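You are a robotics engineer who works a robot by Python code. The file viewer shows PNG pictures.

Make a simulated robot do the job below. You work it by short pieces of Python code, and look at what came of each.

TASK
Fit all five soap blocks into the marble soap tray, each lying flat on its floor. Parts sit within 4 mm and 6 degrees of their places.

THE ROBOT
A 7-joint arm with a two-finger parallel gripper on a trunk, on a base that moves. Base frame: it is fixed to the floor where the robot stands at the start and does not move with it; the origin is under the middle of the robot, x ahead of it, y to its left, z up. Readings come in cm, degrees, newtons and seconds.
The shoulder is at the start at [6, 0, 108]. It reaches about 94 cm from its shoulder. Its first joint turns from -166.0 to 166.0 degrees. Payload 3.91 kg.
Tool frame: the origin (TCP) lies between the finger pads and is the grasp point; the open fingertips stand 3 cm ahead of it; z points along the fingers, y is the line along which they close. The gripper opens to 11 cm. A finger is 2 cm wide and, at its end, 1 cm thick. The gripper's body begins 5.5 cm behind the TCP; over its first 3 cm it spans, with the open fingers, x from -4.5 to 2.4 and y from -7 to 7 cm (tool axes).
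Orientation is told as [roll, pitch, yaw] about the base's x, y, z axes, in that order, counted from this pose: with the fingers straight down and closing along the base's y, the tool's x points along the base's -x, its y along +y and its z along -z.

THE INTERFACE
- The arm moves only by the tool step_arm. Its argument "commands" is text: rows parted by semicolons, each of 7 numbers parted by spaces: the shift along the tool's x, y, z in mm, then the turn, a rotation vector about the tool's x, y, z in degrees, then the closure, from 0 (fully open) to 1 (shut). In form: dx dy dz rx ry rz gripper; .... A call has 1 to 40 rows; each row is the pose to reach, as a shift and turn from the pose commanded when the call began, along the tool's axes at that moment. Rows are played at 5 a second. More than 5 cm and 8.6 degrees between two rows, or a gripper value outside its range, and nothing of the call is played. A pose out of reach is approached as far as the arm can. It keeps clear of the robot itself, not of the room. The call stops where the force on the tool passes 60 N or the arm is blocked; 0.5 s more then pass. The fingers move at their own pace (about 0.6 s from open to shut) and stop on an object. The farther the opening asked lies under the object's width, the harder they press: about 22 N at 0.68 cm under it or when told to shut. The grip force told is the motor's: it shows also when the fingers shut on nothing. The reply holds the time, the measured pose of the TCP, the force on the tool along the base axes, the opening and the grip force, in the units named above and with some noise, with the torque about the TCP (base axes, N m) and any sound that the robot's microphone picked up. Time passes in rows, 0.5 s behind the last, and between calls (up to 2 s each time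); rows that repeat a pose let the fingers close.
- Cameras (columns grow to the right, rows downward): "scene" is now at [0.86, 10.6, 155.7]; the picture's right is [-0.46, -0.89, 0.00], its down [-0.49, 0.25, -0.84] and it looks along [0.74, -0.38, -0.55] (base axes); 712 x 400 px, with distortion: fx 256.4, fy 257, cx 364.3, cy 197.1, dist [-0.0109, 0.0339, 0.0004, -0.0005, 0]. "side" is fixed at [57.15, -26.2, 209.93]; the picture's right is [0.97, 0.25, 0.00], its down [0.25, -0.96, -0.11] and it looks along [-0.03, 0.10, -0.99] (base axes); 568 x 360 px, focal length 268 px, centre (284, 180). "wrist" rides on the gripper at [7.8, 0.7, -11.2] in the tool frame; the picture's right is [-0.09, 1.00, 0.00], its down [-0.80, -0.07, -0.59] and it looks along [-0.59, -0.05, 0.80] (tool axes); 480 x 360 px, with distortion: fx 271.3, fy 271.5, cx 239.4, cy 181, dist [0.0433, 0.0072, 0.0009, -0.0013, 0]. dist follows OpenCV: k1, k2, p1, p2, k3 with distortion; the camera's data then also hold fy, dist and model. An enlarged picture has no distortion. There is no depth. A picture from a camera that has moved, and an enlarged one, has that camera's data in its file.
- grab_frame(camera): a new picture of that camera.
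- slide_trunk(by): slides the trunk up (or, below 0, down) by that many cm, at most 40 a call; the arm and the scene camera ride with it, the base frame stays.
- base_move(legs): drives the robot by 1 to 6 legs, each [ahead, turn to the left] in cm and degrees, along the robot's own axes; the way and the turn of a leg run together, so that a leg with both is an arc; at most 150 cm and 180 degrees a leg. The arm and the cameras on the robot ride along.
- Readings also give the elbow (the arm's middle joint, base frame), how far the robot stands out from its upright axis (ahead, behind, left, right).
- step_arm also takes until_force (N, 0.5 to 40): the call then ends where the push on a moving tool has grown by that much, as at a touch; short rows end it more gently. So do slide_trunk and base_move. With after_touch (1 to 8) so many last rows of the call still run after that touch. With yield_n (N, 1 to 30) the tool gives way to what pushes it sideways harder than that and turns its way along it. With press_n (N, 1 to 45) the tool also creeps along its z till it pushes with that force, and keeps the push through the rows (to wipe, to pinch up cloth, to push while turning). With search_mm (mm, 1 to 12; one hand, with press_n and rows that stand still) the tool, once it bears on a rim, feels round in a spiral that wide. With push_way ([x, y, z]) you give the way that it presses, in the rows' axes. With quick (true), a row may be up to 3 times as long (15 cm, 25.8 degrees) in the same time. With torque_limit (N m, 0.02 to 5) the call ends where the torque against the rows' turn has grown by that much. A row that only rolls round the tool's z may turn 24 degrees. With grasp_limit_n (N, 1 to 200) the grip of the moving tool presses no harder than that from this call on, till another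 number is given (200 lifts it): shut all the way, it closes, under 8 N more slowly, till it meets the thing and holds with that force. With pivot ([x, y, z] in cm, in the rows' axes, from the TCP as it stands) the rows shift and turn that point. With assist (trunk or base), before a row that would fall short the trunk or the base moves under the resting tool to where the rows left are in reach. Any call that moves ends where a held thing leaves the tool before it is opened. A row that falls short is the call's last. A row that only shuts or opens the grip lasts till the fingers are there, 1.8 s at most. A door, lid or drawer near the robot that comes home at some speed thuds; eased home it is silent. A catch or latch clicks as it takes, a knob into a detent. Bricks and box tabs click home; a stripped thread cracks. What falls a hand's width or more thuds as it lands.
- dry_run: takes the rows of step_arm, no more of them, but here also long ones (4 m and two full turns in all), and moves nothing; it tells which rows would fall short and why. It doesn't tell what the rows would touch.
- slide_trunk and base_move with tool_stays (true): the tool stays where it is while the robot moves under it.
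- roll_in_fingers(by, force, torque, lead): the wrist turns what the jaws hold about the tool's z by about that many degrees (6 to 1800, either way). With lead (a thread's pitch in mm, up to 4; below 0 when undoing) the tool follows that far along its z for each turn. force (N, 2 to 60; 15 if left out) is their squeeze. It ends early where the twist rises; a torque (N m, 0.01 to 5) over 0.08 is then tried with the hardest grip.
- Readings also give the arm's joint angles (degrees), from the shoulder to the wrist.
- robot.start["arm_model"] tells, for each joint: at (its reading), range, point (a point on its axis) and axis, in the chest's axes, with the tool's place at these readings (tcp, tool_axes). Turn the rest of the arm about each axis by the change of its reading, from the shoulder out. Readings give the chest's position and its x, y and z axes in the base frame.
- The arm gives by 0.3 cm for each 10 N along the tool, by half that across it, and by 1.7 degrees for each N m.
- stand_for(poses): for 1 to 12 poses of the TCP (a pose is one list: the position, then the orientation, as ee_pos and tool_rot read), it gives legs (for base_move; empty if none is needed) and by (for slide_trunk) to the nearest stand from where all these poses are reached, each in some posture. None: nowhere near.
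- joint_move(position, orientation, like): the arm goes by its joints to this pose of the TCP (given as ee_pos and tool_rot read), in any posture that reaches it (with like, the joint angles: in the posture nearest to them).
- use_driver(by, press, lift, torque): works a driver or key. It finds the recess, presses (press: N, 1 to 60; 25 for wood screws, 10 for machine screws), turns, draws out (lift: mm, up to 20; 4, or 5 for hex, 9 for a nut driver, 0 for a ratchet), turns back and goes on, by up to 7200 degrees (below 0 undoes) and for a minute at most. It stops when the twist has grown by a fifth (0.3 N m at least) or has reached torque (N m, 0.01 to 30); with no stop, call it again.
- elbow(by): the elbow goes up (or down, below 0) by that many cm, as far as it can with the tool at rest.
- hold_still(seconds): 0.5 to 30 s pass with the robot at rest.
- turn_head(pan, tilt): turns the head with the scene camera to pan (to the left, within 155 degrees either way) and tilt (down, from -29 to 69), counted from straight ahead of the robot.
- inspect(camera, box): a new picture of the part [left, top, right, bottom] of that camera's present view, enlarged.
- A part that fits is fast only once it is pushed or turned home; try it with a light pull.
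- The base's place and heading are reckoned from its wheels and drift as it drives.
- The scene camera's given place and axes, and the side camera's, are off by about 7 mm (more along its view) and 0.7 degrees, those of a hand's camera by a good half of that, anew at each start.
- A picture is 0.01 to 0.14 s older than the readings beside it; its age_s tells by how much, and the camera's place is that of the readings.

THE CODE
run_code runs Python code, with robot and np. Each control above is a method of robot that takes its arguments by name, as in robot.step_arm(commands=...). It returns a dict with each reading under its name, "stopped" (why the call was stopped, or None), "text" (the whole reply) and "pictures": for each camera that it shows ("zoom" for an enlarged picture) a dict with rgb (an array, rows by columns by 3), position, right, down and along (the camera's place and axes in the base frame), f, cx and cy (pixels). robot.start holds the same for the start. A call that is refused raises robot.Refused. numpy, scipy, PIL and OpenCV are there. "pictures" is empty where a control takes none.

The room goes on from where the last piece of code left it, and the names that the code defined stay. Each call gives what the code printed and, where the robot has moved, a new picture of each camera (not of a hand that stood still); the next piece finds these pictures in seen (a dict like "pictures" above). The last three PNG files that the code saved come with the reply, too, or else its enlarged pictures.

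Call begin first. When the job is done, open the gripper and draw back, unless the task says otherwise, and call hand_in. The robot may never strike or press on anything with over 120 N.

Request:
begin()

```text
The code runs in /workdir/runs/start0.
clock: 0.0
ee_pos: [36.02, -20.57, 122.71]
tool_rot: [0.0, 0.0, 0.0]
wrist_force: [0.1, -0.3, 0.0]
torque: [0.01, -0.01, -0.01]
finger_gap: 11.01
gripper_force: 0.0
joint angles: [-53.6, -19.1, -70.8, 104.7, -18.1, 82.2, -13.6]
elbow: [2.18, -11.23, 144.48]
trunk travel left (down, up): [-52.5, 8.5]
robot x, y, heading: [-0.31, 0.11, -0.1]
stands out: [40.8, 25.0, 25.8, 27.6]
chest position: [0.05, -0.04, 107.94]
chest axes: [[1.0, 0.0, 0.0], [0.0, 1.0, 0.0], [0.0, 0.0, 1.0]]
head pan, tilt: [-27.3, 33.3]
at 0 s; pictures: scene, wrist, side
```

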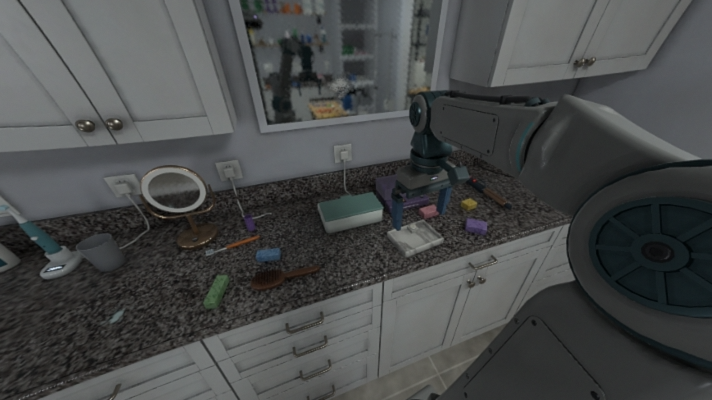

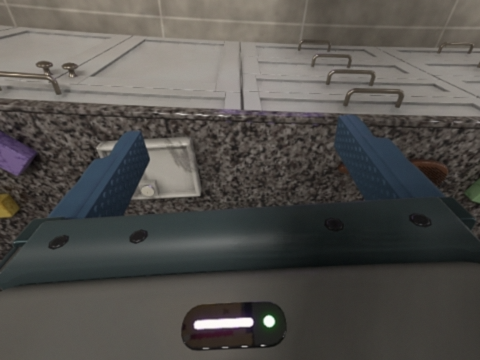

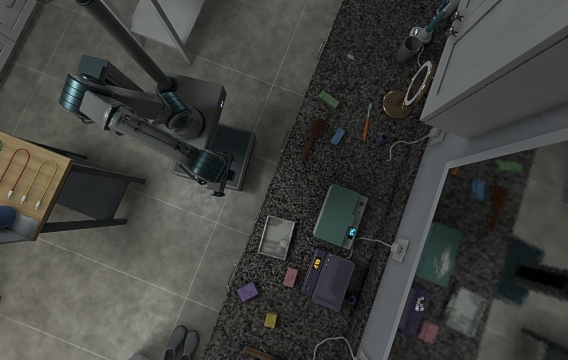

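```python
print(robot.start.keys())
print(robot.start['arm_model'])
from PIL import Image
r=robot.inspect(camera='side', box=[220,200,340,340])
print(r['text'])
Image.fromarray(r['pictures']['zoom']['rgb']).save('a.png')
print({k:v for k,v in r['pictures']['zoom'].items() if k!='rgb'}, r['pictures']['zoom']['rgb'].shape)
r=robot.inspect(camera='side', box=[290,70,400,170])
Image.fromarray(r['pictures']['zoom']['rgb']).save('b.png')
r=robot.inspect(camera='scene', box=[375,180,505,270])
Image.fromarray(r['pictures']['zoom']['rgb']).save('c.png')
```

```text
dict_keys(['stopped', 'text', 'clock', 'ee_pos', 'tool_rot', 'wrist_force', 'torque', 'finger_gap', 'gripper_force', 'joint angles', 'elbow', 'trunk travel left (down, up)', 'robot x, y, heading', 'stands out', 'chest position', 'chest axes', 'head pan, tilt', 'pictures', 'arm_model'])
{'at': [-53.56, -19.08, -70.75, 104.66, -18.13, 82.25, -13.59], 'range': [[-164.0, 164.0], [-84.0, 118.0], [-147.0, 147.0], [2.0, 147.0], [-164.0, 164.0], [-115.0, 115.0], [-172.0, 172.0]], 'point': [[6.0, 0.0, -15.99], [6.0, 0.0, 0.01], [3.79, -3.0, 10.78], [2.19, -11.16, 36.33], [13.17, -15.04, 38.37], [36.09, -20.59, 35.16], [36.09, -20.59, 28.16]], 'axis': [[0.0, 0.0, -1.0], [-0.8045, 0.594, 0.0], [-0.1941, -0.2629, 0.9451], [0.2648, 0.9136, 0.3086], [0.963, -0.2335, -0.1349], [0.2357, 0.9718, 0.0002], [0.0, 0.0002, -1.0]], 'slides': [False, False, False, False, False, False, False], 'tcp': [36.09, -20.59, 14.66], 'tool_axes': [[-1.0, 0.0008, 0.0], [0.0008, 1.0, 0.0002], [0.0, 0.0002, -1.0]]}
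2.57 times; it has an f, cx and cy of its own
{'position': array([ 57.15, -26.2 , 209.93]), 'right': array([0.9681, 0.2507, 0.    ]), 'down': array([ 0.2493, -0.9627, -0.1054]), 'along': array([-0.0264,  0.102 , -0.9944]), 'f': 688.1, 'cx': 294.3, 'cy': -51.4, 'age_s': 0.07} (360, 568, 3)
at 0 s; pictures: a.png, b.png, c.png
```

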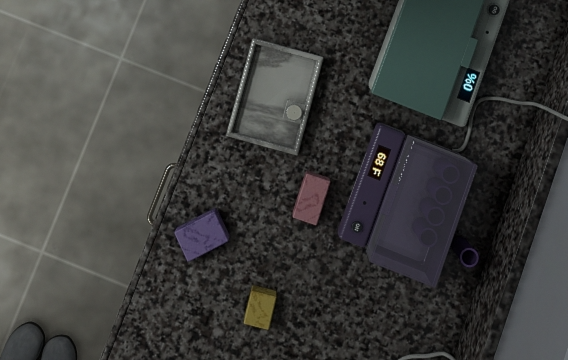

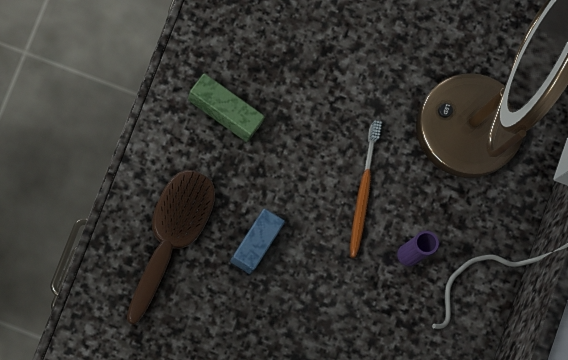

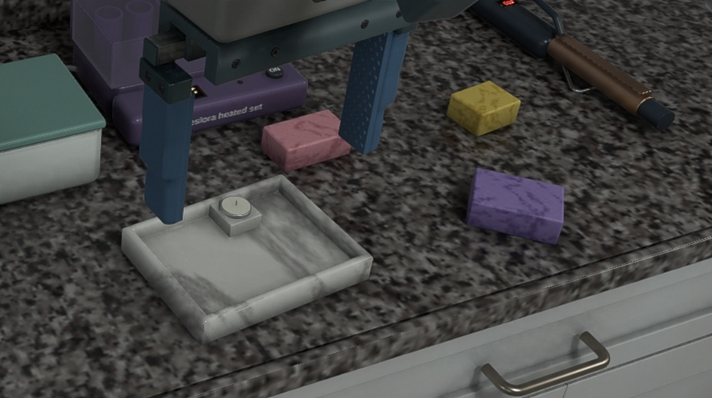

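```python
import cv2
from scipy.spatial.transform import Rotation as Rot
for k,c in robot.start['pictures'].items():
    print(k,{a:b for a,b in c.items() if a!='rgb'})
def ray(c,u,v):
    fx=c['f']; fy=c.get('fy',fx)
    if 'dist' in c and c['dist'] is not None:
        K=np.array([[fx,0,c['cx']],[0,fy,c['cy']],[0,0,1.]])
        p=cv2.undistortPoints(np.array([[[u,v]]],float),K,np.array(c['dist'],float))[0,0]
    else:
        p=np.array([(u-c['cx'])/fx,(v-c['cy'])/fy])
    d=p[0]*np.array(c['right'])+p[1]*np.array(c['down'])+np.array(c['along'])
    return np.array(c['position'],float), d/np.linalg.norm(d)
def onz(c,u,v,z):
    o,d=ray(c,u,v); return o+d*(z-o[2])/d[2]
def proj(c,P):
    P=np.atleast_2d(np.array(P,float))-np.array(c['position'])
    X=np.stack([P@np.array(c['right']),P@np.array(c['down']),P@np.array(c['along'])],1)
    fx=c['f']; fy=c.get('fy',fx)
    K=np.array([[fx,0,c['cx']],[0,fy,c['cy']],[0,0,1.]])
    dist=np.array(c.get('dist',np.zeros(5)) if c.get('dist',None) is not None else np.zeros(5),float)
    return cv2.projectPoints(X,np.zeros(3),np.zeros(3),K,dist)[0][:,0]
def tri(obs):
    A=np.zeros((3,3));b=np.zeros(3)
    for c,u,v in obs:
        o,d=ray(c,u,v); M=np.eye(3)-np.outer(d,d); A+=M;b+=M@o
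    P=np.linalg.solve(A,b)
    return P,[np.round(np.linalg.norm(proj(c,P)[0]-[u,v]),1) for c,u,v in obs]
def zoom(cam,box,name=None):
    r=robot.inspect(camera=cam,box=[int(x) for x in box]); c=r['pictures']['zoom']
    if name: Image.fromarray(c['rgb']).save(name)
    return c
zs=zoom('side',[220,200,340,340])
zc=zoom('scene',[375,180,505,270])
print({a:b for a,b in zc.items() if a!='rgb'})
for nm,a,b in [('candle',(293,112),(236,206)),('c1',(254,40),(204,321)),('c2',(227,137),(372,259)),('c3',(299,154),(283,176)),('c4',(323,57),(122,231)),('yellow',(261,309),(484,99)),('purple',(201,236),(517,194))]:
    print(nm,tri([(zs,*a),(zc,*b)]))
z=zoom('side',[252,210,302,266],'a.png')
z=zoom('scene',[385,215,450,260],'b.png')
z=zoom('scene',[195,235,295,315],'c.png')
```

```text
scene {'position': array([  0.86,  10.6 , 155.7 ]), 'right': array([-0.4592, -0.8883,  0.    ]), 'down': array([-0.4875,  0.252 , -0.836 ]), 'along': array([ 0.7426, -0.3839, -0.5488]), 'f': 256.4, 'cx': 364.3, 'cy': 197.1, 'fy': 257.0, 'dist': array([-0.0109,  0.0339,  0.0004, -0.0005,  0.    ]), 'model': 'radial', 'age_s': 0.092}
wrist {'position': array([ 28.24, -20.02, 133.86]), 'right': array([ 8.730e-02,  9.962e-01, -5.000e-04]), 'down': array([ 0.8011, -0.0699,  0.5944]), 'along': array([ 0.5921, -0.0523, -0.8042]), 'f': 271.3, 'cx': 239.4, 'cy': 181.0, 'fy': 271.5, 'dist': array([ 0.0433,  0.0072,  0.0009, -0.0013,  0.    ]), 'model': 'radial', 'age_s': 0.077}
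side {'position': array([ 57.15, -26.2 , 209.93]), 'right': array([0.9681, 0.2507, 0.    ]), 'down': array([ 0.2493, -0.9627, -0.1054]), 'along': array([-0.0264,  0.102 , -0.9944]), 'f': 267.6, 'cx': 284.0, 'cy': 180.0, 'age_s': 0.07}
{'position': array([  0.86,  10.6 , 155.7 ]), 'right': array([-0.4592, -0.8883,  0.    ]), 'down': array([-0.4875,  0.252 , -0.836 ]), 'along': array([ 0.7426, -0.3839, -0.5488]), 'f': 1134.7, 'cx': 20.6, 'cy': 75.7, 'age_s': 0.092}
candle (array([ 60.57120926, -41.17635016,  91.63495752]), [np.float64(1.7), np.float64(3.3)])
c1 (array([ 51.07658873, -31.21913686,  90.83066054]), [np.float64(1.7), np.float64(3.7)])
c2 (array([ 50.79201919, -48.15153875,  90.43803261]), [np.float64(1.8), np.float64(3.6)])
c3 (array([ 63.1099543 , -48.03665768,  90.71369603]), [np.float64(3.8), np.float64(7.0)])
c4 (array([ 63.23436397, -31.11016672,  90.73915286]), [np.float64(2.0), np.float64(4.0)])
yellow (array([ 63.29164856, -73.50057376,  91.12122374]), [np.float64(3.3), np.float64(5.5)])
purple (array([ 50.77443289, -64.64963831,  91.27038068]), [np.float64(2.3), np.float64(4.5)])
at 0 s; pictures: a.png, b.png, c.png
```

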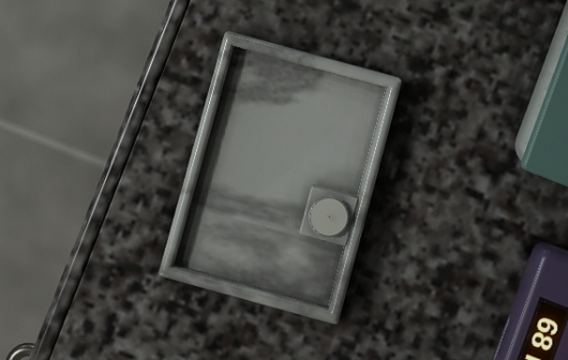

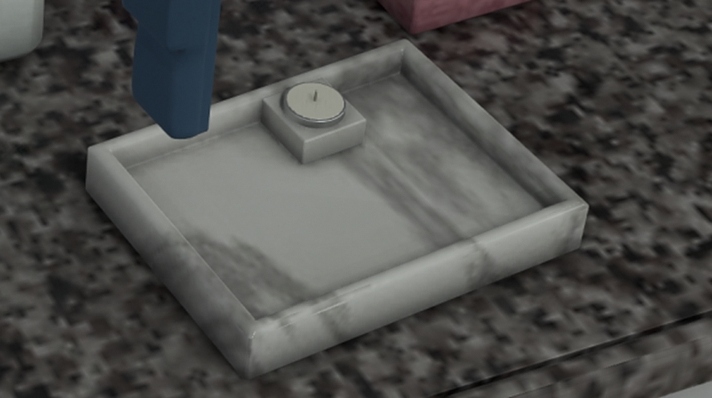

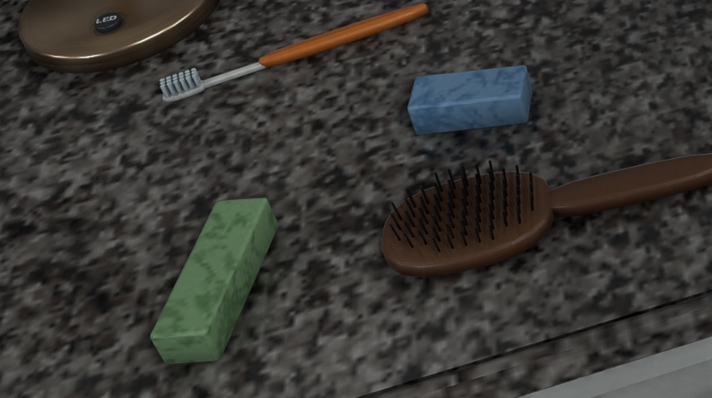

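```python
zb=zoom('side',[290,70,400,170])
for nm,uv in [('green',(229,104)),('blue',(259,238))]:
    print(nm,onz(zb,*uv,91))
for uv in [(204,74),(265,117),(251,135),(191,91),(265,209),(285,220),(251,267),(231,257)]: print(onz(zb,*uv,91))
print('pink',onz(zs,311,198,91))
print('edge',onz(zs,190,155,88),onz(zb,120,150,88))
poses=[[57,-40,92,0,0,0],[63,-73,92,0,0,0],[63,-73,110,0,0,0],[51,-65,92,0,0,0],[58,20,92,0,0,0],[58,20,110,0,0,0],[68,5,92,0,0,0]]
print(robot.stand_for(poses=poses))
s=zoom('side',[40,0,300,250],'a.png')
```

```text
green [64.99066282 27.75750448 91.        ]
blue [72.76365292 11.59840938 91.        ]
[60.9395552  30.85289431 91.        ]
[69.85830203 27.23086264 91.        ]
[68.67350606 24.45819422 91.        ]
[59.85987556 28.2212916  91.        ]
[72.63437635 15.4512862  91.        ]
[75.41384894 14.69394908 91.        ]
[72.64823991  7.70732674 91.        ]
[69.90997696  8.32684369 91.        ]
pink [ 67.22247903 -53.9391796   91.        ]
edge [ 45.46077556 -52.91110271  88.        ] [52.8414532  19.46203778 88.        ]
{'stopped': None, 'text': 'legs: [[0.0, -56.3], [27.04, 0.0], [0.0, 56.3]]\nby: 0.0', 'legs': [[0.0, -56.3], [27.04, 0.0], [0.0, 56.3]], 'by': 0.0, 'pictures': {}}
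at 0 s; pictures: scene, wrist, side, a.png
```

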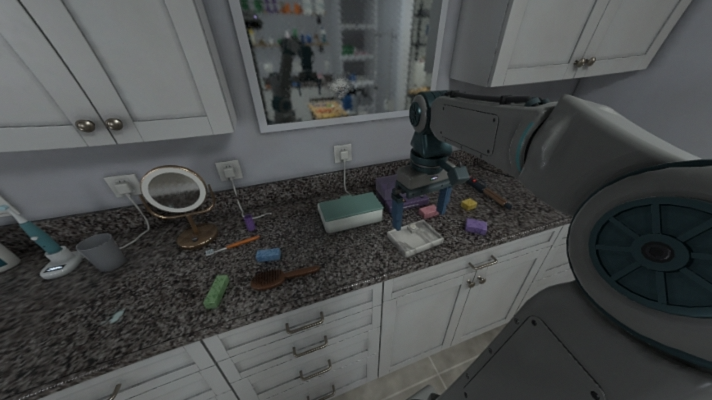

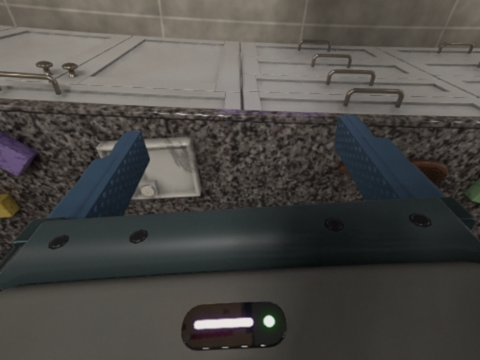

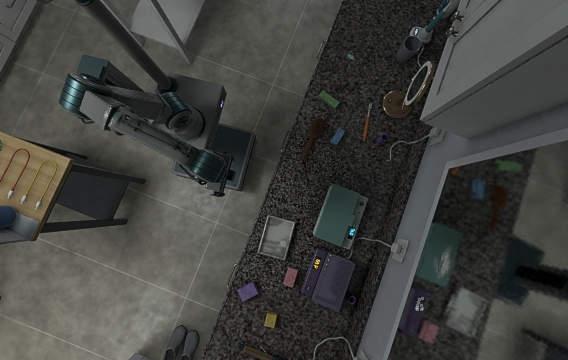

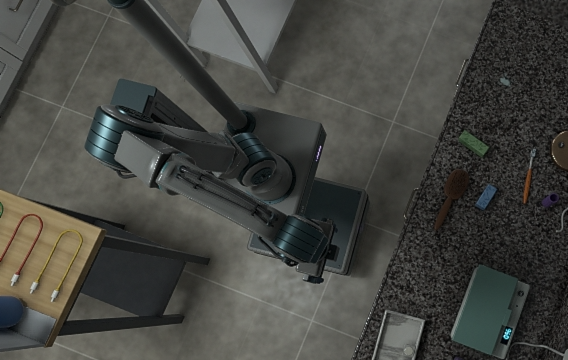

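```python
for zz in (15,25,35):
    print(zz,[np.round(onz(s,*uv,zz)[:2],1) for uv in [(368,192),(348,275),(248,247)]])
print('table',[np.round(onz(s,*uv,80)[:2],1) for uv in [(103,231),(60,330)]], onz(s,208,262,0), onz(s,172,321,0))
print('chair',onz(s,272,92,0))
for p in ([[57,-40,92,0,0,0],[63,-48,92,0,0,0],[63,-73,92,0,0,0],[65,28,92,0,0,0],[73,12,92,0,0,0]],):
    print(robot.stand_for(poses=p))
```

```text
15 [array([22.6, 22.4]), array([ 24.1, -21.7]), array([-29.2, -20.7])]
25 [array([24.4, 19.9]), array([ 25.8, -22. ]), array([-24.7, -21. ])]
35 [array([26.2, 17.4]), array([ 27.5, -22.2]), array([-20.3, -21.3])]
table [array([-50. , -29.7]), array([-52.7, -64.9])] [-54.57287052 -33.747577     0.        ] [-63.64199506 -69.09054749   0.        ]
chair [-4.88056446e+01  6.90923191e+01  2.84217094e-14]
{'stopped': None, 'text': 'legs: [[0.0, -56.3], [27.04, 0.0], [0.0, 56.3]]\nby: 0.0', 'legs': [[0.0, -56.3], [27.04, 0.0], [0.0, 56.3]], 'by': 0.0, 'pictures': {}}
at 0 s; pictures: scene, wrist, side
```

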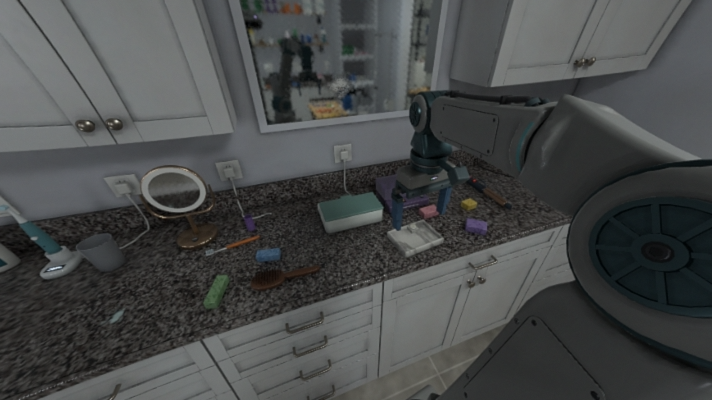

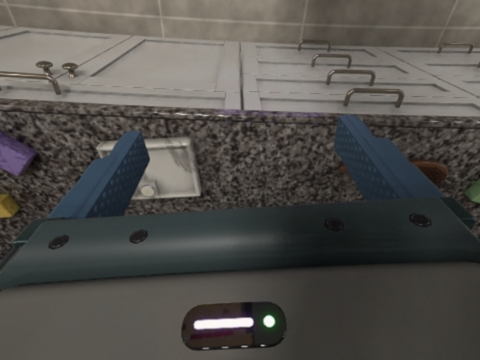

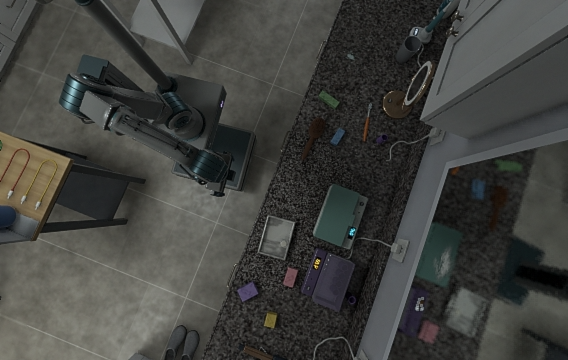

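```python
r=robot.base_move(legs=[[0,-72],[22.5,0],[0,66.3],[8,0]])
print(r['text'])
```

```text
clock: 8.7
ee_pos: [48.55, -46.26, 122.6]
tool_rot: [0.0, 0.1, -5.9]
wrist_force: [-0.3, 0.1, 0.2]
torque: [0.01, 0.02, -0.04]
finger_gap: 11.01
gripper_force: 0.0
joint angles: [-53.4, -19.1, -70.6, 104.7, -18.1, 82.2, -13.6]
elbow: [15.84, -32.84, 144.38]
trunk travel left (down, up): [-52.5, 8.5]
robot x, y, heading: [14.35, -22.2, -5.8]
stands out: [40.8, 25.7, 25.8, 27.6]
chest position: [14.79, -21.94, 108.0]
chest axes: [[0.9947, -0.1028, -0.0004], [0.1028, 0.9947, 0.0], [0.0004, 0.0, 1.0]]
head pan, tilt: [-27.3, 33.3]
at 9 s; pictures: scene, wrist, side
```

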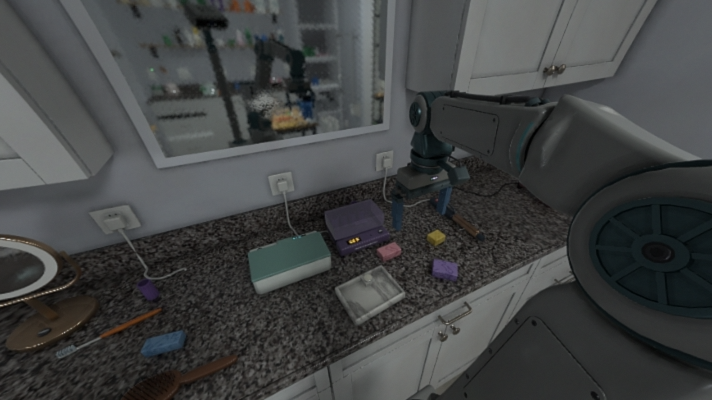

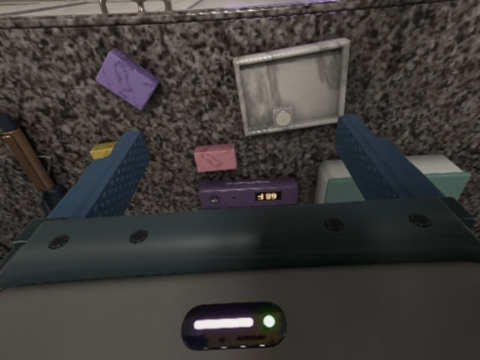

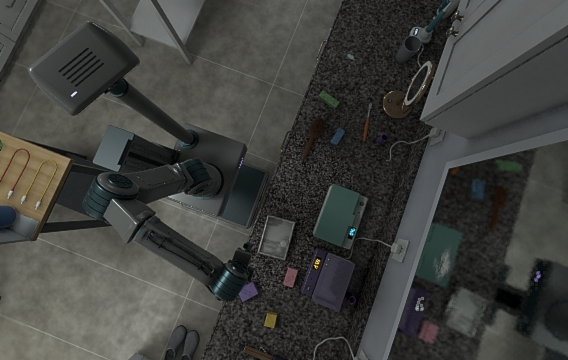

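```python
R0=np.diag([-1.,1,-1])
def Rof(rpy): return Rot.from_euler('xyz',rpy,degrees=True).as_matrix()@R0
def rpyof(R): return Rot.from_matrix(R@R0.T).as_euler('xyz',degrees=True)
S={'last':r,'g':0.0}
def upd(r):
    S['last']=r; return r
def cur():
    r=S['last']; return np.array(r['ee_pos'],float),Rof(r['tool_rot'])
def brief(r):
    print('pos',r['ee_pos'],'rot',r['tool_rot'],'F',r['wrist_force'],'T',r['torque'],'gap',r['finger_gap'],'gf',r['gripper_force'],'stop',r['stopped'], ('SOUND '+str([l for l in r['text'].split('\n') if 'sound' in l.lower() or 'heard' in l.lower()])) if ('sound' in r['text'].lower() or 'heard' in r['text'].lower()) else '')
def rows_to(p,R,g,step=3.0,ang=6.0,hold=0,p0=None,Ra=None):
    if p0 is None: p0,Ra=cur()
    d=Ra.T@(np.array(p,float)-p0); rv=Rot.from_matrix(Ra.T@R).as_rotvec(degrees=True)
    n=max(1,int(np.ceil(max(np.linalg.norm(d)/step,np.linalg.norm(rv)/ang))))
    rows=[list(d*10*(i/n))+list(rv*i/n)+[g] for i in range(1,n+1)]
    rows+= [rows[-1]]*hold
    return rows
def fmt(rows): return '; '.join(' '.join('%.3f'%x for x in r) for r in rows)
def goto(p,rpy,g=None,step=3.0,ang=6.0,hold=1,quiet=False,**kw):
    if g is None: g=S['g']
    S['g']=g
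    R=Rof(rpy) if np.array(rpy).shape==(3,) else np.array(rpy)
    rows=rows_to(p,R,g,step,ang,hold)
    assert len(rows)<=40,len(rows)
    r=upd(robot.step_arm(commands=fmt(rows),**kw))
    if not quiet or r['stopped']: brief(r)
    return r
def dry(p,rpy):
    rows=rows_to(p,Rof(rpy),S['g'],4.5,8)
    print(robot.dry_run(commands=fmt(rows))['text'])
CAMP=np.array([7.8,0.7,-11.2])
dry([58,-39,108],[0,0,0])
r=goto([57,-39.5,108],[0,0,0])
print(r['text'])
```

```text
every row is in reach
pos [56.99, -39.35, 108.1] rot [0.1, 0.0, -0.2] F [0.2, 0.3, -0.2] T [0.01, 0.0, -0.04] gap 11.01 gf 0.0 stop None 
clock: 10.5
ee_pos: [56.99, -39.35, 108.1]
tool_rot: [0.1, 0.0, -0.2]
wrist_force: [0.2, 0.3, -0.2]
torque: [0.01, 0.0, -0.04]
finger_gap: 11.01
gripper_force: 0.0
joint angles: [-98.1, -21.0, -105.0, 116.5, -23.5, 59.9, -1.4]
elbow: [24.83, -37.14, 143.22]
joints allow a turn about the tool's z of: [190.0, -210.0]
trunk travel left (down, up): [-52.5, 8.5]
robot x, y, heading: [14.35, -22.19, -5.8]
stands out: [48.4, 25.7, 25.8, 25.8]
chest position: [14.8, -22.07, 107.98]
chest axes: [[0.9947, -0.1029, 0.0002], [0.1029, 0.9947, -0.0001], [-0.0002, 0.0002, 1.0]]
head pan, tilt: [-27.3, 33.3]
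at 11 s; pictures: scene, wrist, side
```

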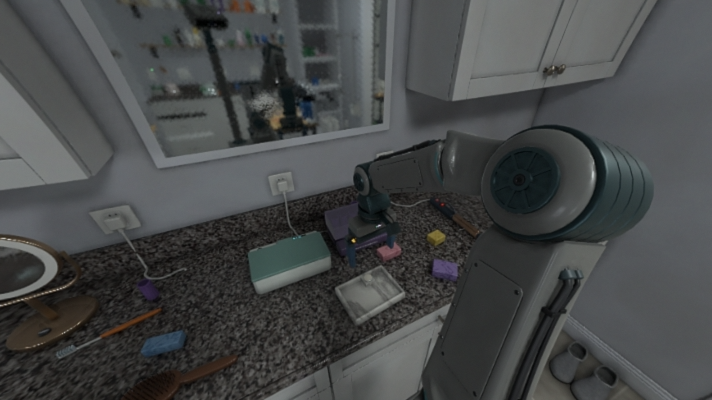

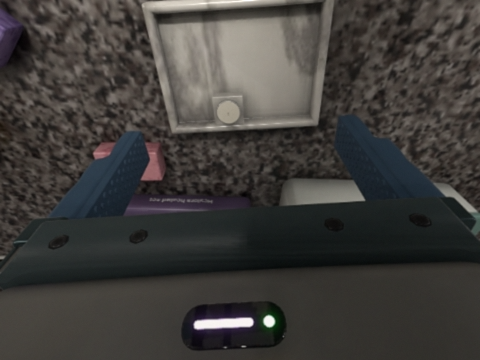

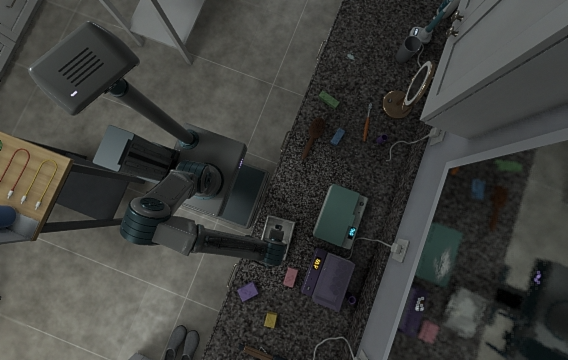

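```python
V={}
def snap(name,box,save=None):
    c=zoom('wrist',box,save); c['ee']=cur(); V[name]=c; return c
def snapat(name,P,half,save=None):
    # zoom on world point P
    c0=robot.grab_frame(camera='wrist')['pictures']['wrist']
    u,v=proj(c0,P)[0]
    hw,hh=half,half*0.75
    u=np.clip(u,hw,480-hw); v=np.clip(v,hh,360-hh)
    return snap(name,[u-hw,v-hh,u+hw,v+hh],save)
r=goto([53,-39.5,105],[0,0,0],hold=3)
TC=[57,-39.6,90]
c=snapat('t1',TC,115,'a.png'); print({a:b for a,b in c.items() if a!='rgb'},c['rgb'].shape)
r=goto([58,-39.5,110],[0,20,0],hold=3)
c=snapat('t2',TC,105,'b.png')
```

```text
pos [52.97, -39.6, 104.95] rot [0.2, -0.2, 0.2] F [-0.6, -0.8, 0.8] T [-0.03, 0.02, 0.01] gap 11.01 gf 0.1 stop None 
{'position': array([ 45.07, -38.99, 116.16]), 'right': array([0.0824, 0.9966, 0.0018]), 'down': array([ 0.7993, -0.0671,  0.5971]), 'along': array([ 0.5952, -0.0478, -0.8022]), 'f': 571.0, 'cx': 234.1, 'cy': 301.5, 'age_s': 0.074, 'ee': (array([ 52.97, -39.6 , 104.95]), array([[-0.99998782, -0.00350281,  0.00347842],
       [-0.00349063,  0.99998777,  0.00350281],
       [-0.00349065,  0.00349063, -0.99998782]]))} (358, 480, 3)
pos [57.9, -39.65, 110.11] rot [-0.5, 20.0, -0.1] F [-0.4, 0.5, 0.8] T [0.02, -0.02, 0.0] gap 11.01 gf 0.0 stop None
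at 13 s; pictures: scene, wrist, side, a.png, b.png
```

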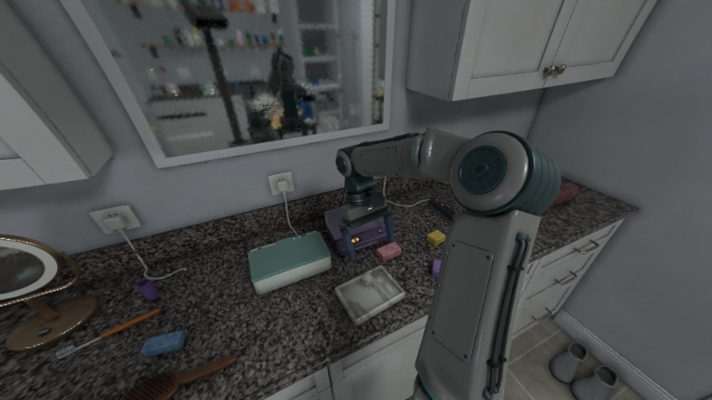

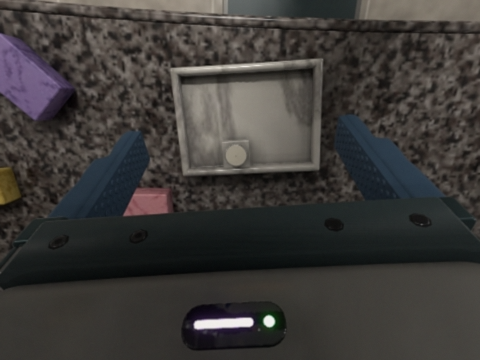

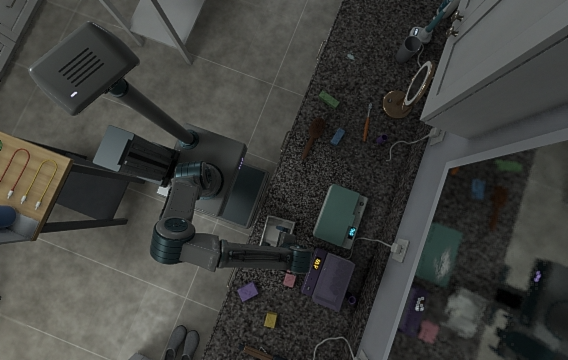

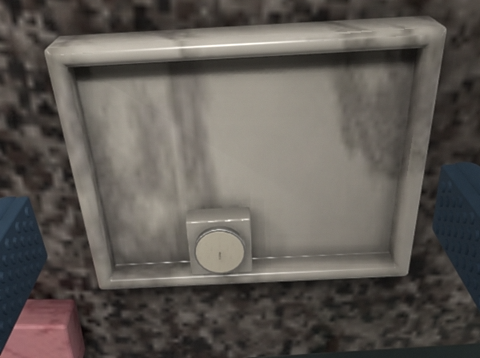

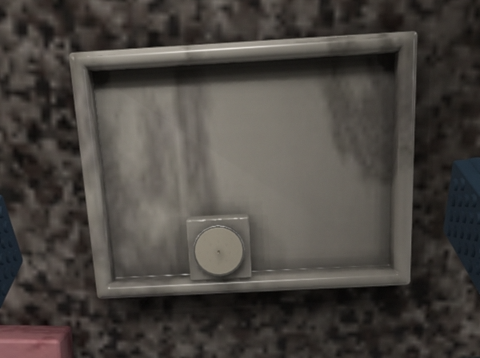

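```python
FULL={}
def full(name):
    c=robot.grab_frame(camera='wrist')['pictures']['wrist']; c['ee']=cur(); FULL[name]=c
    c2=zoom('wrist',[100,0,380,210]); c2['ee']=cur(); FULL[name+'z']=c2
    return c
def lookpose(P,yaw,pitch,dist,vpix=95):
    # tool pose such that P lies at pixel (245,vpix) at the distance dist
    R=Rot.from_euler('z',yaw,degrees=True).as_matrix()@Rot.from_euler('y',pitch,degrees=True).as_matrix()@R0
    rt=np.array([-0.09,1,0]);dn=np.array([-0.8,-0.07,-0.59]);al=np.array([-0.59,-0.05,0.8])
    d=al+dn*(vpix-181)/271.+rt*5/271; d/=np.linalg.norm(d)
    p=np.array(P,float)-R@(CAMP+d*dist)
    return p,R
full('t2')
for i,(yaw,pitch,dist) in enumerate([(45,10,30),(90,0,29),(90,20,31),(0,0,29),(-45,10,30),(-90,0,29),(-90,20,31)]):
    p,R=lookpose(TC,yaw,pitch,dist)
    rows=rows_to(p,R,0,4.5,8); t=robot.dry_run(commands=fmt(rows))['text']
    print(yaw,pitch,np.round(p,1),t)
    if 'every row' not in t: continue
    r=goto(p,R,hold=3,ang=7)
    full('tv%d'%i); snapat('tv%d'%i,TC,115)
ims=[V[k]['rgb'][:356,:480] for k in V if k.startswith('tv')]
ims=[np.pad(a,((0,360-a.shape[0]),(0,480-a.shape[1]),(0,0))) for a in ims]
while len(ims)%3: ims.append(ims[0]*0)
Image.fromarray(np.vstack([np.hstack(ims[i:i+3]) for i in range(0,len(ims),3)])).save('a.png')
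```

```text
45 10 [ 58.1 -39.1 107.3] every row is in reach
pos [58.25, -39.09, 107.06] rot [0.0, 10.1, 44.8] F [-0.9, -0.6, 0.6] T [-0.01, -0.01, 0.02] gap 11.01 gf 0.0 stop None 
90 0 [ 57.4 -41.2 106.2] every row is in reach
pos [57.45, -41.2, 106.31] rot [-0.1, 0.0, 90.0] F [0.8, 0.6, 0.1] T [-0.01, 0.0, 0.01] gap 11.01 gf 0.1 stop None 
90 20 [ 57.4 -35.5 107.8] every row is in reach
pos [57.36, -35.44, 107.74] rot [0.0, 19.8, 90.0] F [-0.5, 0.1, 0.4] T [-0.01, 0.01, 0.01] gap 11.01 gf 0.0 stop None 
0 0 [ 55.4 -40.  106.2] every row is in reach
pos [55.43, -39.99, 106.22] rot [0.0, 0.2, -0.1] F [-0.4, 0.3, -0.4] T [0.0, 0.0, 0.0] gap 11.01 gf 0.0 stop None 
-45 10 [ 57.5 -40.7 107.3] every row is in reach
pos [57.62, -40.56, 107.22] rot [0.0, 9.8, -44.6] F [-0.3, -0.1, 0.7] T [0.01, 0.02, 0.01] gap 11.01 gf 0.0 stop None 
-90 0 [ 56.6 -38.  106.2] every row is in reach
pos [56.53, -38.3, 106.3] rot [-0.1, 0.4, -90.2] F [-0.2, 0.1, -0.9] T [0.02, 0.03, 0.01] gap 11.01 gf 0.0 stop None 
-90 20 [ 56.6 -43.7 107.8] every row is in reach
pos [56.53, -43.64, 107.95] rot [0.2, 19.8, -90.1] F [-0.7, -0.2, 0.0] T [-0.02, -0.01, 0.0] gap 11.01 gf 0.1 stop None
at 28 s; pictures: scene, wrist, side, a.png
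```

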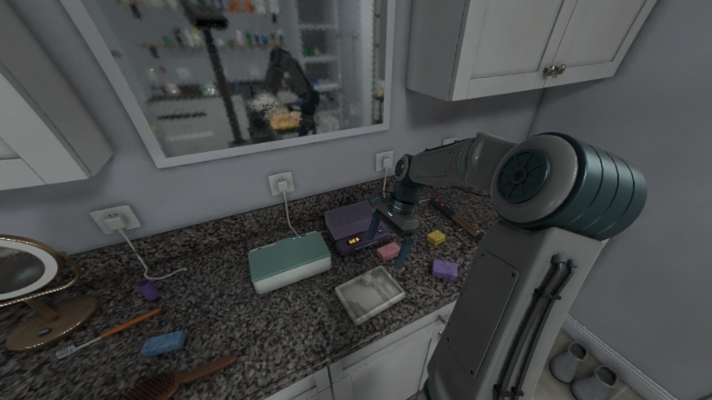

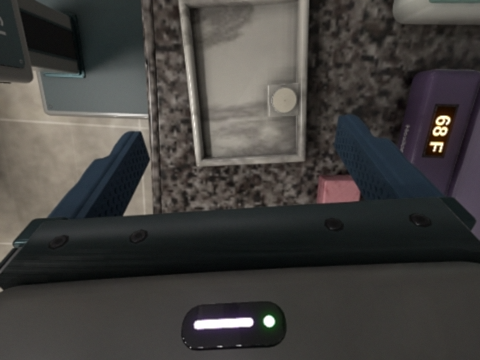

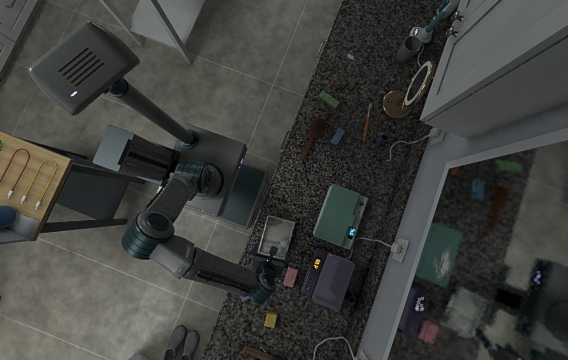

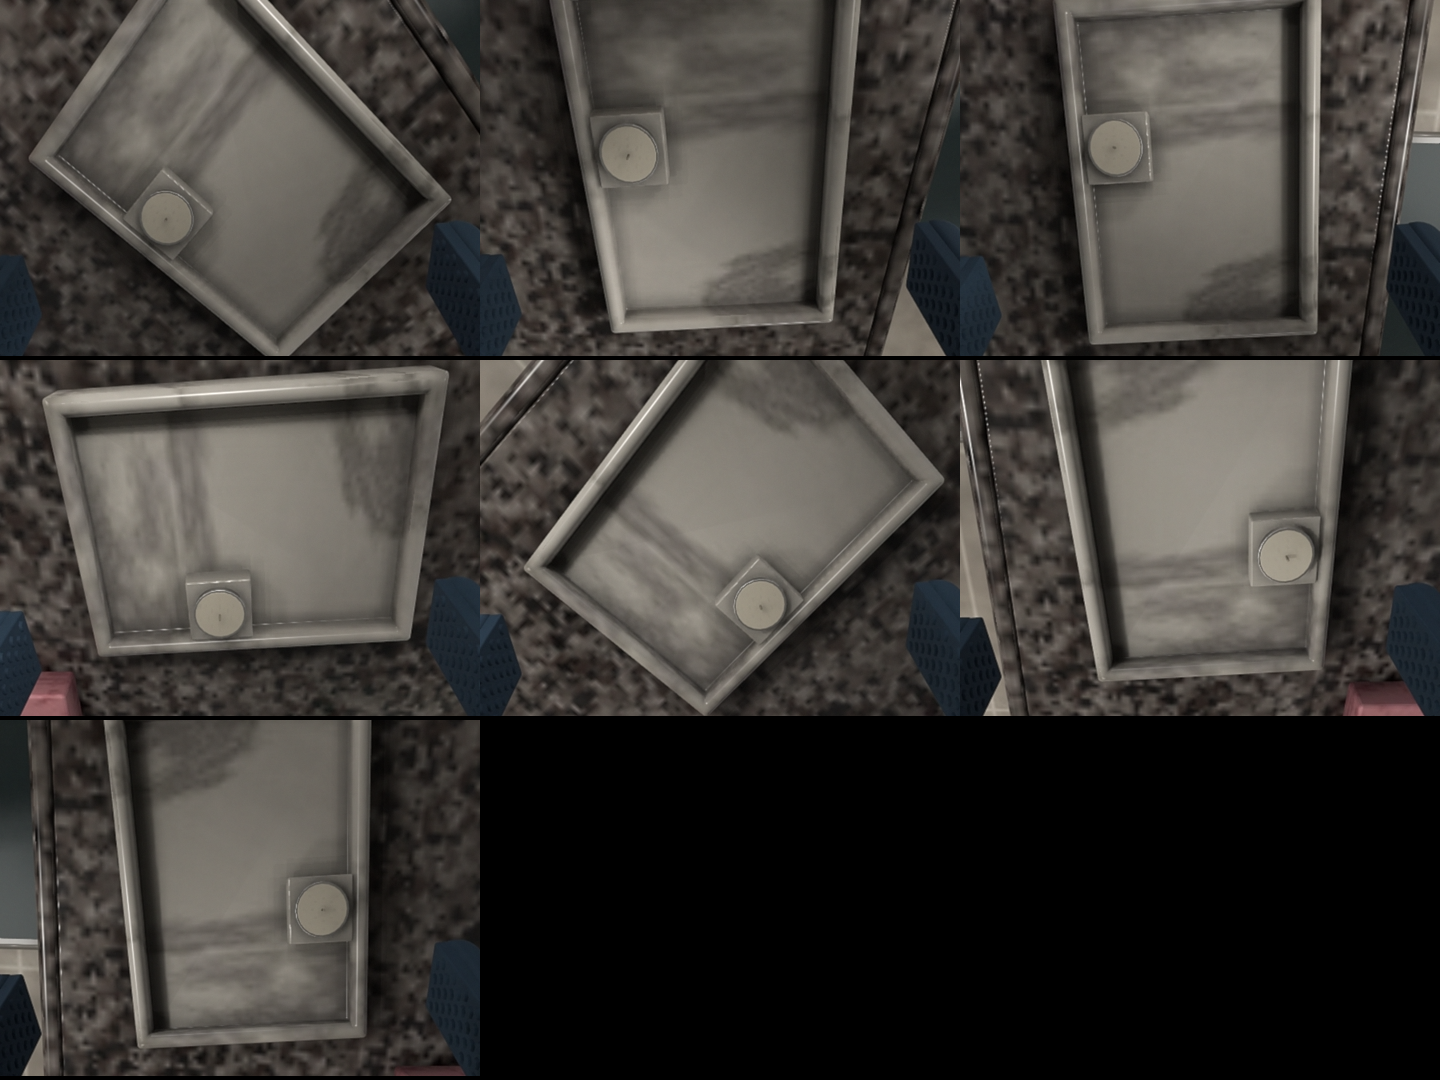

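```python
def ortho(c,z,x0,x1,y0,y1,res=0.05):
    # image: row -> decreasing x (far at top), col -> decreasing y (robot's view)
    xs=np.arange(x1,x0,-res); ys=np.arange(y1,y0,-res)
    X,Y=np.meshgrid(xs,ys,indexing='ij')
    P=np.stack([X.ravel(),Y.ravel(),np.full(X.size,z)],1)
    uv=fproj(c,P).reshape(X.shape+(2,)).astype(np.float32)
    im=cv2.remap(c['rgb'],uv[...,0],uv[...,1],cv2.INTER_CUBIC,borderValue=0)
    return im,uv
def fproj(c,P):
    P=np.atleast_2d(np.array(P,float))-np.array(c['position'])
    zc=P@np.array(c['along']); x=P@np.array(c['right'])/zc; y=P@np.array(c['down'])/zc
    if c.get('dist',None) is not None:
        k1,k2,p1,p2,k3=c['dist']; r2=x*x+y*y; f=1+k1*r2+k2*r2*r2+k3*r2**3
        x,y=x*f+2*p1*x*y+p2*(r2+2*x*x), y*f+p1*(r2+2*y*y)+2*p2*x*y
    return np.stack([x*c['f']+c['cx'],y*c.get('fy',c['f'])+c['cy']],1)
names=[k for k in FULL if k.endswith('z')]
O={k:ortho(FULL[k],88,44,72,-58,-22) for k in names}
ims=[O[k][0] for k in names]
Image.fromarray(np.vstack([np.hstack(ims[0:4]),np.hstack(ims[4:8])])).resize((1440,560)).save('a.png')
for k in names[:3]:
    c=FULL[k]; p,R=c['ee']; print(R.T@(c['position']-p),R.T@c['along'], c['position'], FULL[k[:-1]]['position'],c['along'],FULL[k[:-1]]['along'])
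```

```text
[  7.90894643   0.5859486  -11.20599084] [-0.59130758 -0.05008805  0.80494453] [ 54.3  -38.96 123.34] [ 54.3  -38.96 123.34] [ 0.2804 -0.0576 -0.9582] [ 0.2804 -0.0576 -0.9582]
[  7.89280505   0.76471803 -11.35178113] [-0.59238389 -0.0517019   0.8040762 ] [ 53.61 -42.62 119.62] [ 53.61 -42.62 119.62] [ 0.3502  0.2749 -0.8955] [ 0.3502  0.2749 -0.8955]
[  7.79         0.64057349 -11.13113496] [-0.5925     -0.05149685  0.8039911 ] [ 56.79 -48.99 117.44] [ 56.79 -48.99 117.44] [ 0.0529  0.5925 -0.8039] [ 0.0529  0.5925 -0.8039]
at 28 s; pictures: a.png
```

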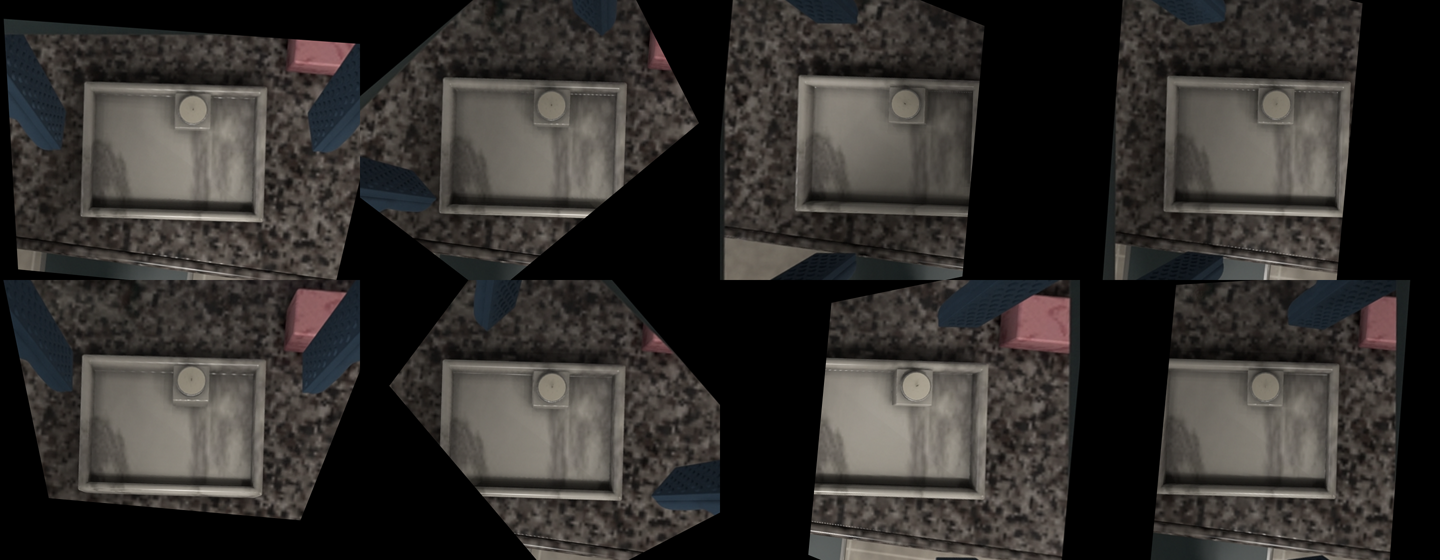

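```python
from scipy.optimize import least_squares
def camR(c): 
    M=np.stack([c['right'],c['down'],c['along']],1); u,s,vt=np.linalg.svd(M); return u@vt
base=[k for k in FULL if not k.endswith('z')]
HEp=np.mean([FULL[k]['ee'][1].T@(FULL[k]['position']-FULL[k]['ee'][0]) for k in base],0)
HER=Rot.from_matrix([FULL[k]['ee'][1].T@camR(FULL[k]) for k in base]).mean().as_matrix()
print(HEp,HER)
# gripper mask in the raw picture
gm=np.zeros((360,480),np.uint8)
cv2.fillPoly(gm,[np.array([(0,235),(20,215),(45,205),(85,150),(125,122),(150,125),(160,160),(140,205),(345,193),(328,150),(330,108),(365,108),(410,140),(450,190),(480,195),(480,360),(0,360)])],1)
def valid_ortho(k,z,box,res):
    c=FULL[k]; im,uv=ortho(c,z,*box,res); cb=FULL[k.rstrip('z')]
    _,uvb=ortho(cb,z,*box,res)
    g=cv2.remap(gm,uvb[...,0],uvb[...,1],cv2.INTER_NEAREST,borderValue=1)
    h,w=c['rgb'].shape[:2]
    ok=(g==0)&(uv[...,0]>2)&(uv[...,0]<w-3)&(uv[...,1]>2)&(uv[...,1]<h-3)
    return cv2.cvtColor(im,cv2.COLOR_RGB2GRAY).astype(np.float32),ok
def match_views(keys,pts,z,box,res=0.06,ph=18,sr=14,thr=0.8):
    Os={k:valid_ortho(k,z,box,res) for k in keys}
    tracks=[]
    for (x,y) in pts:
        i=int(round((box[1]-x)/res)); j=int(round((box[3]-y)/res))
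        H,W=Os[keys[0]][1].shape
        m=ph+sr
        if i-m<0 or j-m<0 or i+m>=H or j+m>=W: continue
        vis=[k for k in keys if Os[k][1][i-ph-6:i+ph+7,j-ph-6:j+ph+7].all()]
        if len(vis)<2: continue
        ref=vis[0]; T=Os[ref][0][i-ph:i+ph+1,j-ph:j+ph+1]
        tr=[(ref,fproj(FULL[ref],[box[1]-i*res,box[3]-j*res,z])[0])]
        for k in vis[1:]:
            M=cv2.matchTemplate(Os[k][0][i-m:i+m+1,j-m:j+m+1],T,cv2.TM_CCOEFF_NORMED)
            a,b=np.unravel_index(M.argmax(),M.shape)
            if M[a,b]<thr or a in(0,2*sr) or b in (0,2*sr): continue
            da=0.5*(M[a-1,b]-M[a+1,b])/(M[a-1,b]-2*M[a,b]+M[a+1,b]); db=0.5*(M[a,b-1]-M[a,b+1])/(M[a,b-1]-2*M[a,b]+M[a,b+1])
            tr.append((k,fproj(FULL[k],[box[1]-(i+a+da-sr)*res,box[3]-(j+b+db-sr)*res,z])[0]))
        if len(tr)>=2: tracks.append(tr)
    return tracks
pts=[(x,y) for x in np.arange(48.5,70,1.5) for y in np.arange(-60,-18,1.5) if not (48.8<x<66 and -51<y<-28.8) and x>47.3+(y+40)*0.1+1.5 and not (x>62 and y<-48)]
box=(44,74,-64,-14)
tracks=match_views(names,pts,88,box)+match_views(base,pts,88,box)
print(len(tracks),sum(len(t) for t in tracks))
def corr(c,he,dv=None):
    Rc=camR(c); p=np.array(c['position'])+Rc@he[:3]; Rn=Rc@Rot.from_rotvec(he[3:6],degrees=True).as_matrix()
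    if dv is not None:
        p=p+dv[:3]; Rn=Rot.from_rotvec(dv[3:],degrees=True).as_matrix()@Rn
    d=dict(c); d['position']=p; d['right'],d['down'],d['along']=Rn.T; return d
def normrays(tracks):
    out=[]
    for ti,t in enumerate(tracks):
        for k,uv in t:
            o,d=ray(FULL[k],*uv); out.append((ti,k.rstrip('z'),np.linalg.inv(np.stack([FULL[k]['right'],FULL[k]['down'],FULL[k]['along']],1))@d))
    return out
def BA(tracks,base,sp=0.03,sa=0.05):
    ob=normrays(tracks); ti=np.array([o[0] for o in ob]); vi=np.array([base.index(o[1]) for o in ob]); D=np.array([o[2] for o in ob])
    cnt=np.bincount(ti)
    def f(x):
        he=x[:6]; z=x[6]; dv=x[7:].reshape(-1,6)
        cs=[corr(FULL[k],he,dv[i]) for i,k in enumerate(base)]
        Ps=np.array([c['position'] for c in cs])[vi]; Rs=np.array([np.stack([c['right'],c['down'],c['along']],1) for c in cs])[vi]
        d=np.einsum('nij,nj->ni',Rs,D); P=Ps+d*((z-Ps[:,2])/d[:,2])[:,None]
        m=np.stack([np.bincount(ti,P[:,a])/cnt for a in (0,1)],1)
        return np.concatenate([((P[:,:2]-m[ti])/0.02).ravel(),he[:3]/0.4,he[3:]/0.4,(dv[:,:3]/sp).ravel(),(dv[:,3:]/sa).ravel()])
    x0=np.zeros(7+6*len(base)); x0[6]=88
    s=least_squares(f,x0,loss='soft_l1')
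    cov=np.linalg.inv(s.jac.T@s.jac)
    print('he',np.round(s.x[:6],3),'z',round(s.x[6],3),'sd',np.round(np.sqrt(np.diag(cov))[:7],3),'rms cm',np.sqrt(np.mean((s.fun[:2*len(ti)]*0.02)**2)), 'med',np.median(np.abs(s.fun[:2*len(ti)]*0.02)))
    print(np.round(s.x[7:].reshape(-1,6),3))
    return s.x
xb=BA(tracks,base)
xb2=BA(tracks,base,0.005,0.01)
```

```text
[  7.84951876   0.60618997 -11.23558252] [[-0.08815672 -0.80128024 -0.59175871]
 [ 0.99610599 -0.07158327 -0.05146554]
 [-0.0011217  -0.59399143  0.80447059]]
184 520
he [-0.145  0.396 -0.    -0.179  0.554 -0.002] z 88.12 sd [0.041 0.096 0.273 0.046 0.116 0.191 0.142] rms cm 0.008437253930678783 med 0.003719217458854729
[[ 0.032  0.018 -0.052  0.027 -0.037  0.003]
 [ 0.01  -0.004 -0.031 -0.037 -0.014  0.005]
 [-0.031 -0.02   0.066  0.007  0.03   0.053]
 [-0.002 -0.008 -0.008 -0.009  0.007  0.025]
 [ 0.007 -0.013  0.    -0.016 -0.047 -0.136]
 [ 0.029  0.004  0.057  0.121 -0.011 -0.031]
 [-0.026  0.    -0.086 -0.013  0.016 -0.015]
 [-0.019  0.029  0.128  0.051  0.021  0.024]]
he [-0.214  0.537 -0.378 -0.131  0.728 -0.267] z 88.031 sd [0.029 0.035 0.09  0.033 0.063 0.104 0.036] rms cm 0.010989612514761223 med 0.004367951136611481
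[[ 0.006  0.003 -0.     0.004 -0.039  0.002]
 [ 0.004 -0.003 -0.008 -0.032 -0.005 -0.003]
 [-0.037 -0.004  0.015  0.002  0.048  0.013]
 [-0.004 -0.001 -0.002 -0.002  0.015  0.008]
 [ 0.026 -0.01  -0.004 -0.01  -0.015 -0.145]
 [ 0.007  0.008  0.008  0.069 -0.081 -0.   ]
 [-0.005  0.001 -0.031  0.012  0.009 -0.008]
 [-0.007  0.003  0.039  0.009  0.02   0.003]]
at 28 s; pictures: none, as the robot has not moved
```

```python
HE=xb[:6].copy(); ZC=88.1
BL={'pink':[67.0,-54,90],'purple':[50.8,-64.6,90],'yellow':[63.3,-73.5,90],'blue':[72.7,11.6,90],'green':[65,27.7,90]}
def sheet(keys,name,n=3):
    ims=[V[k]['rgb'][:360,:480] for k in keys]
    ims=[np.pad(a,((0,360-a.shape[0]),(0,480-a.shape[1]),(0,0))) for a in ims]
    while len(ims)%n: ims.append(ims[0]*0)
    Image.fromarray(np.vstack([np.hstack(ims[i:i+n]) for i in range(0,len(ims),n)])).save(name)
def view(nm,P,yaw,pitch,dist,half=70,vpix=100):
    p,R=lookpose(P,yaw,pitch,dist,vpix)
    rows=rows_to(p,R,S['g'],4.5,8); t=robot.dry_run(commands=fmt(rows))['text']
    if 'every row' not in t: print(nm,np.round(p,1),t); return False
    r=goto(p,R,hold=3,ang=7,step=4,quiet=True)
    full(nm); snapat(nm,P,half); return True
ks=[]
for b,vs in [('pink',[(-90,0),(-40,15),(30,0)]),('purple',[(30,0),(-30,15),(-100,0)]),('yellow',[(-100,0),(-50,10),(10,0)])]:
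    for i,(yaw,pitch) in enumerate(vs):
        if view(b+str(i),BL[b],yaw,pitch,28,60): ks.append(b+str(i))
sheet(ks,'a.png')
```

```text
at 48 s; pictures: scene, wrist, side, a.png
```

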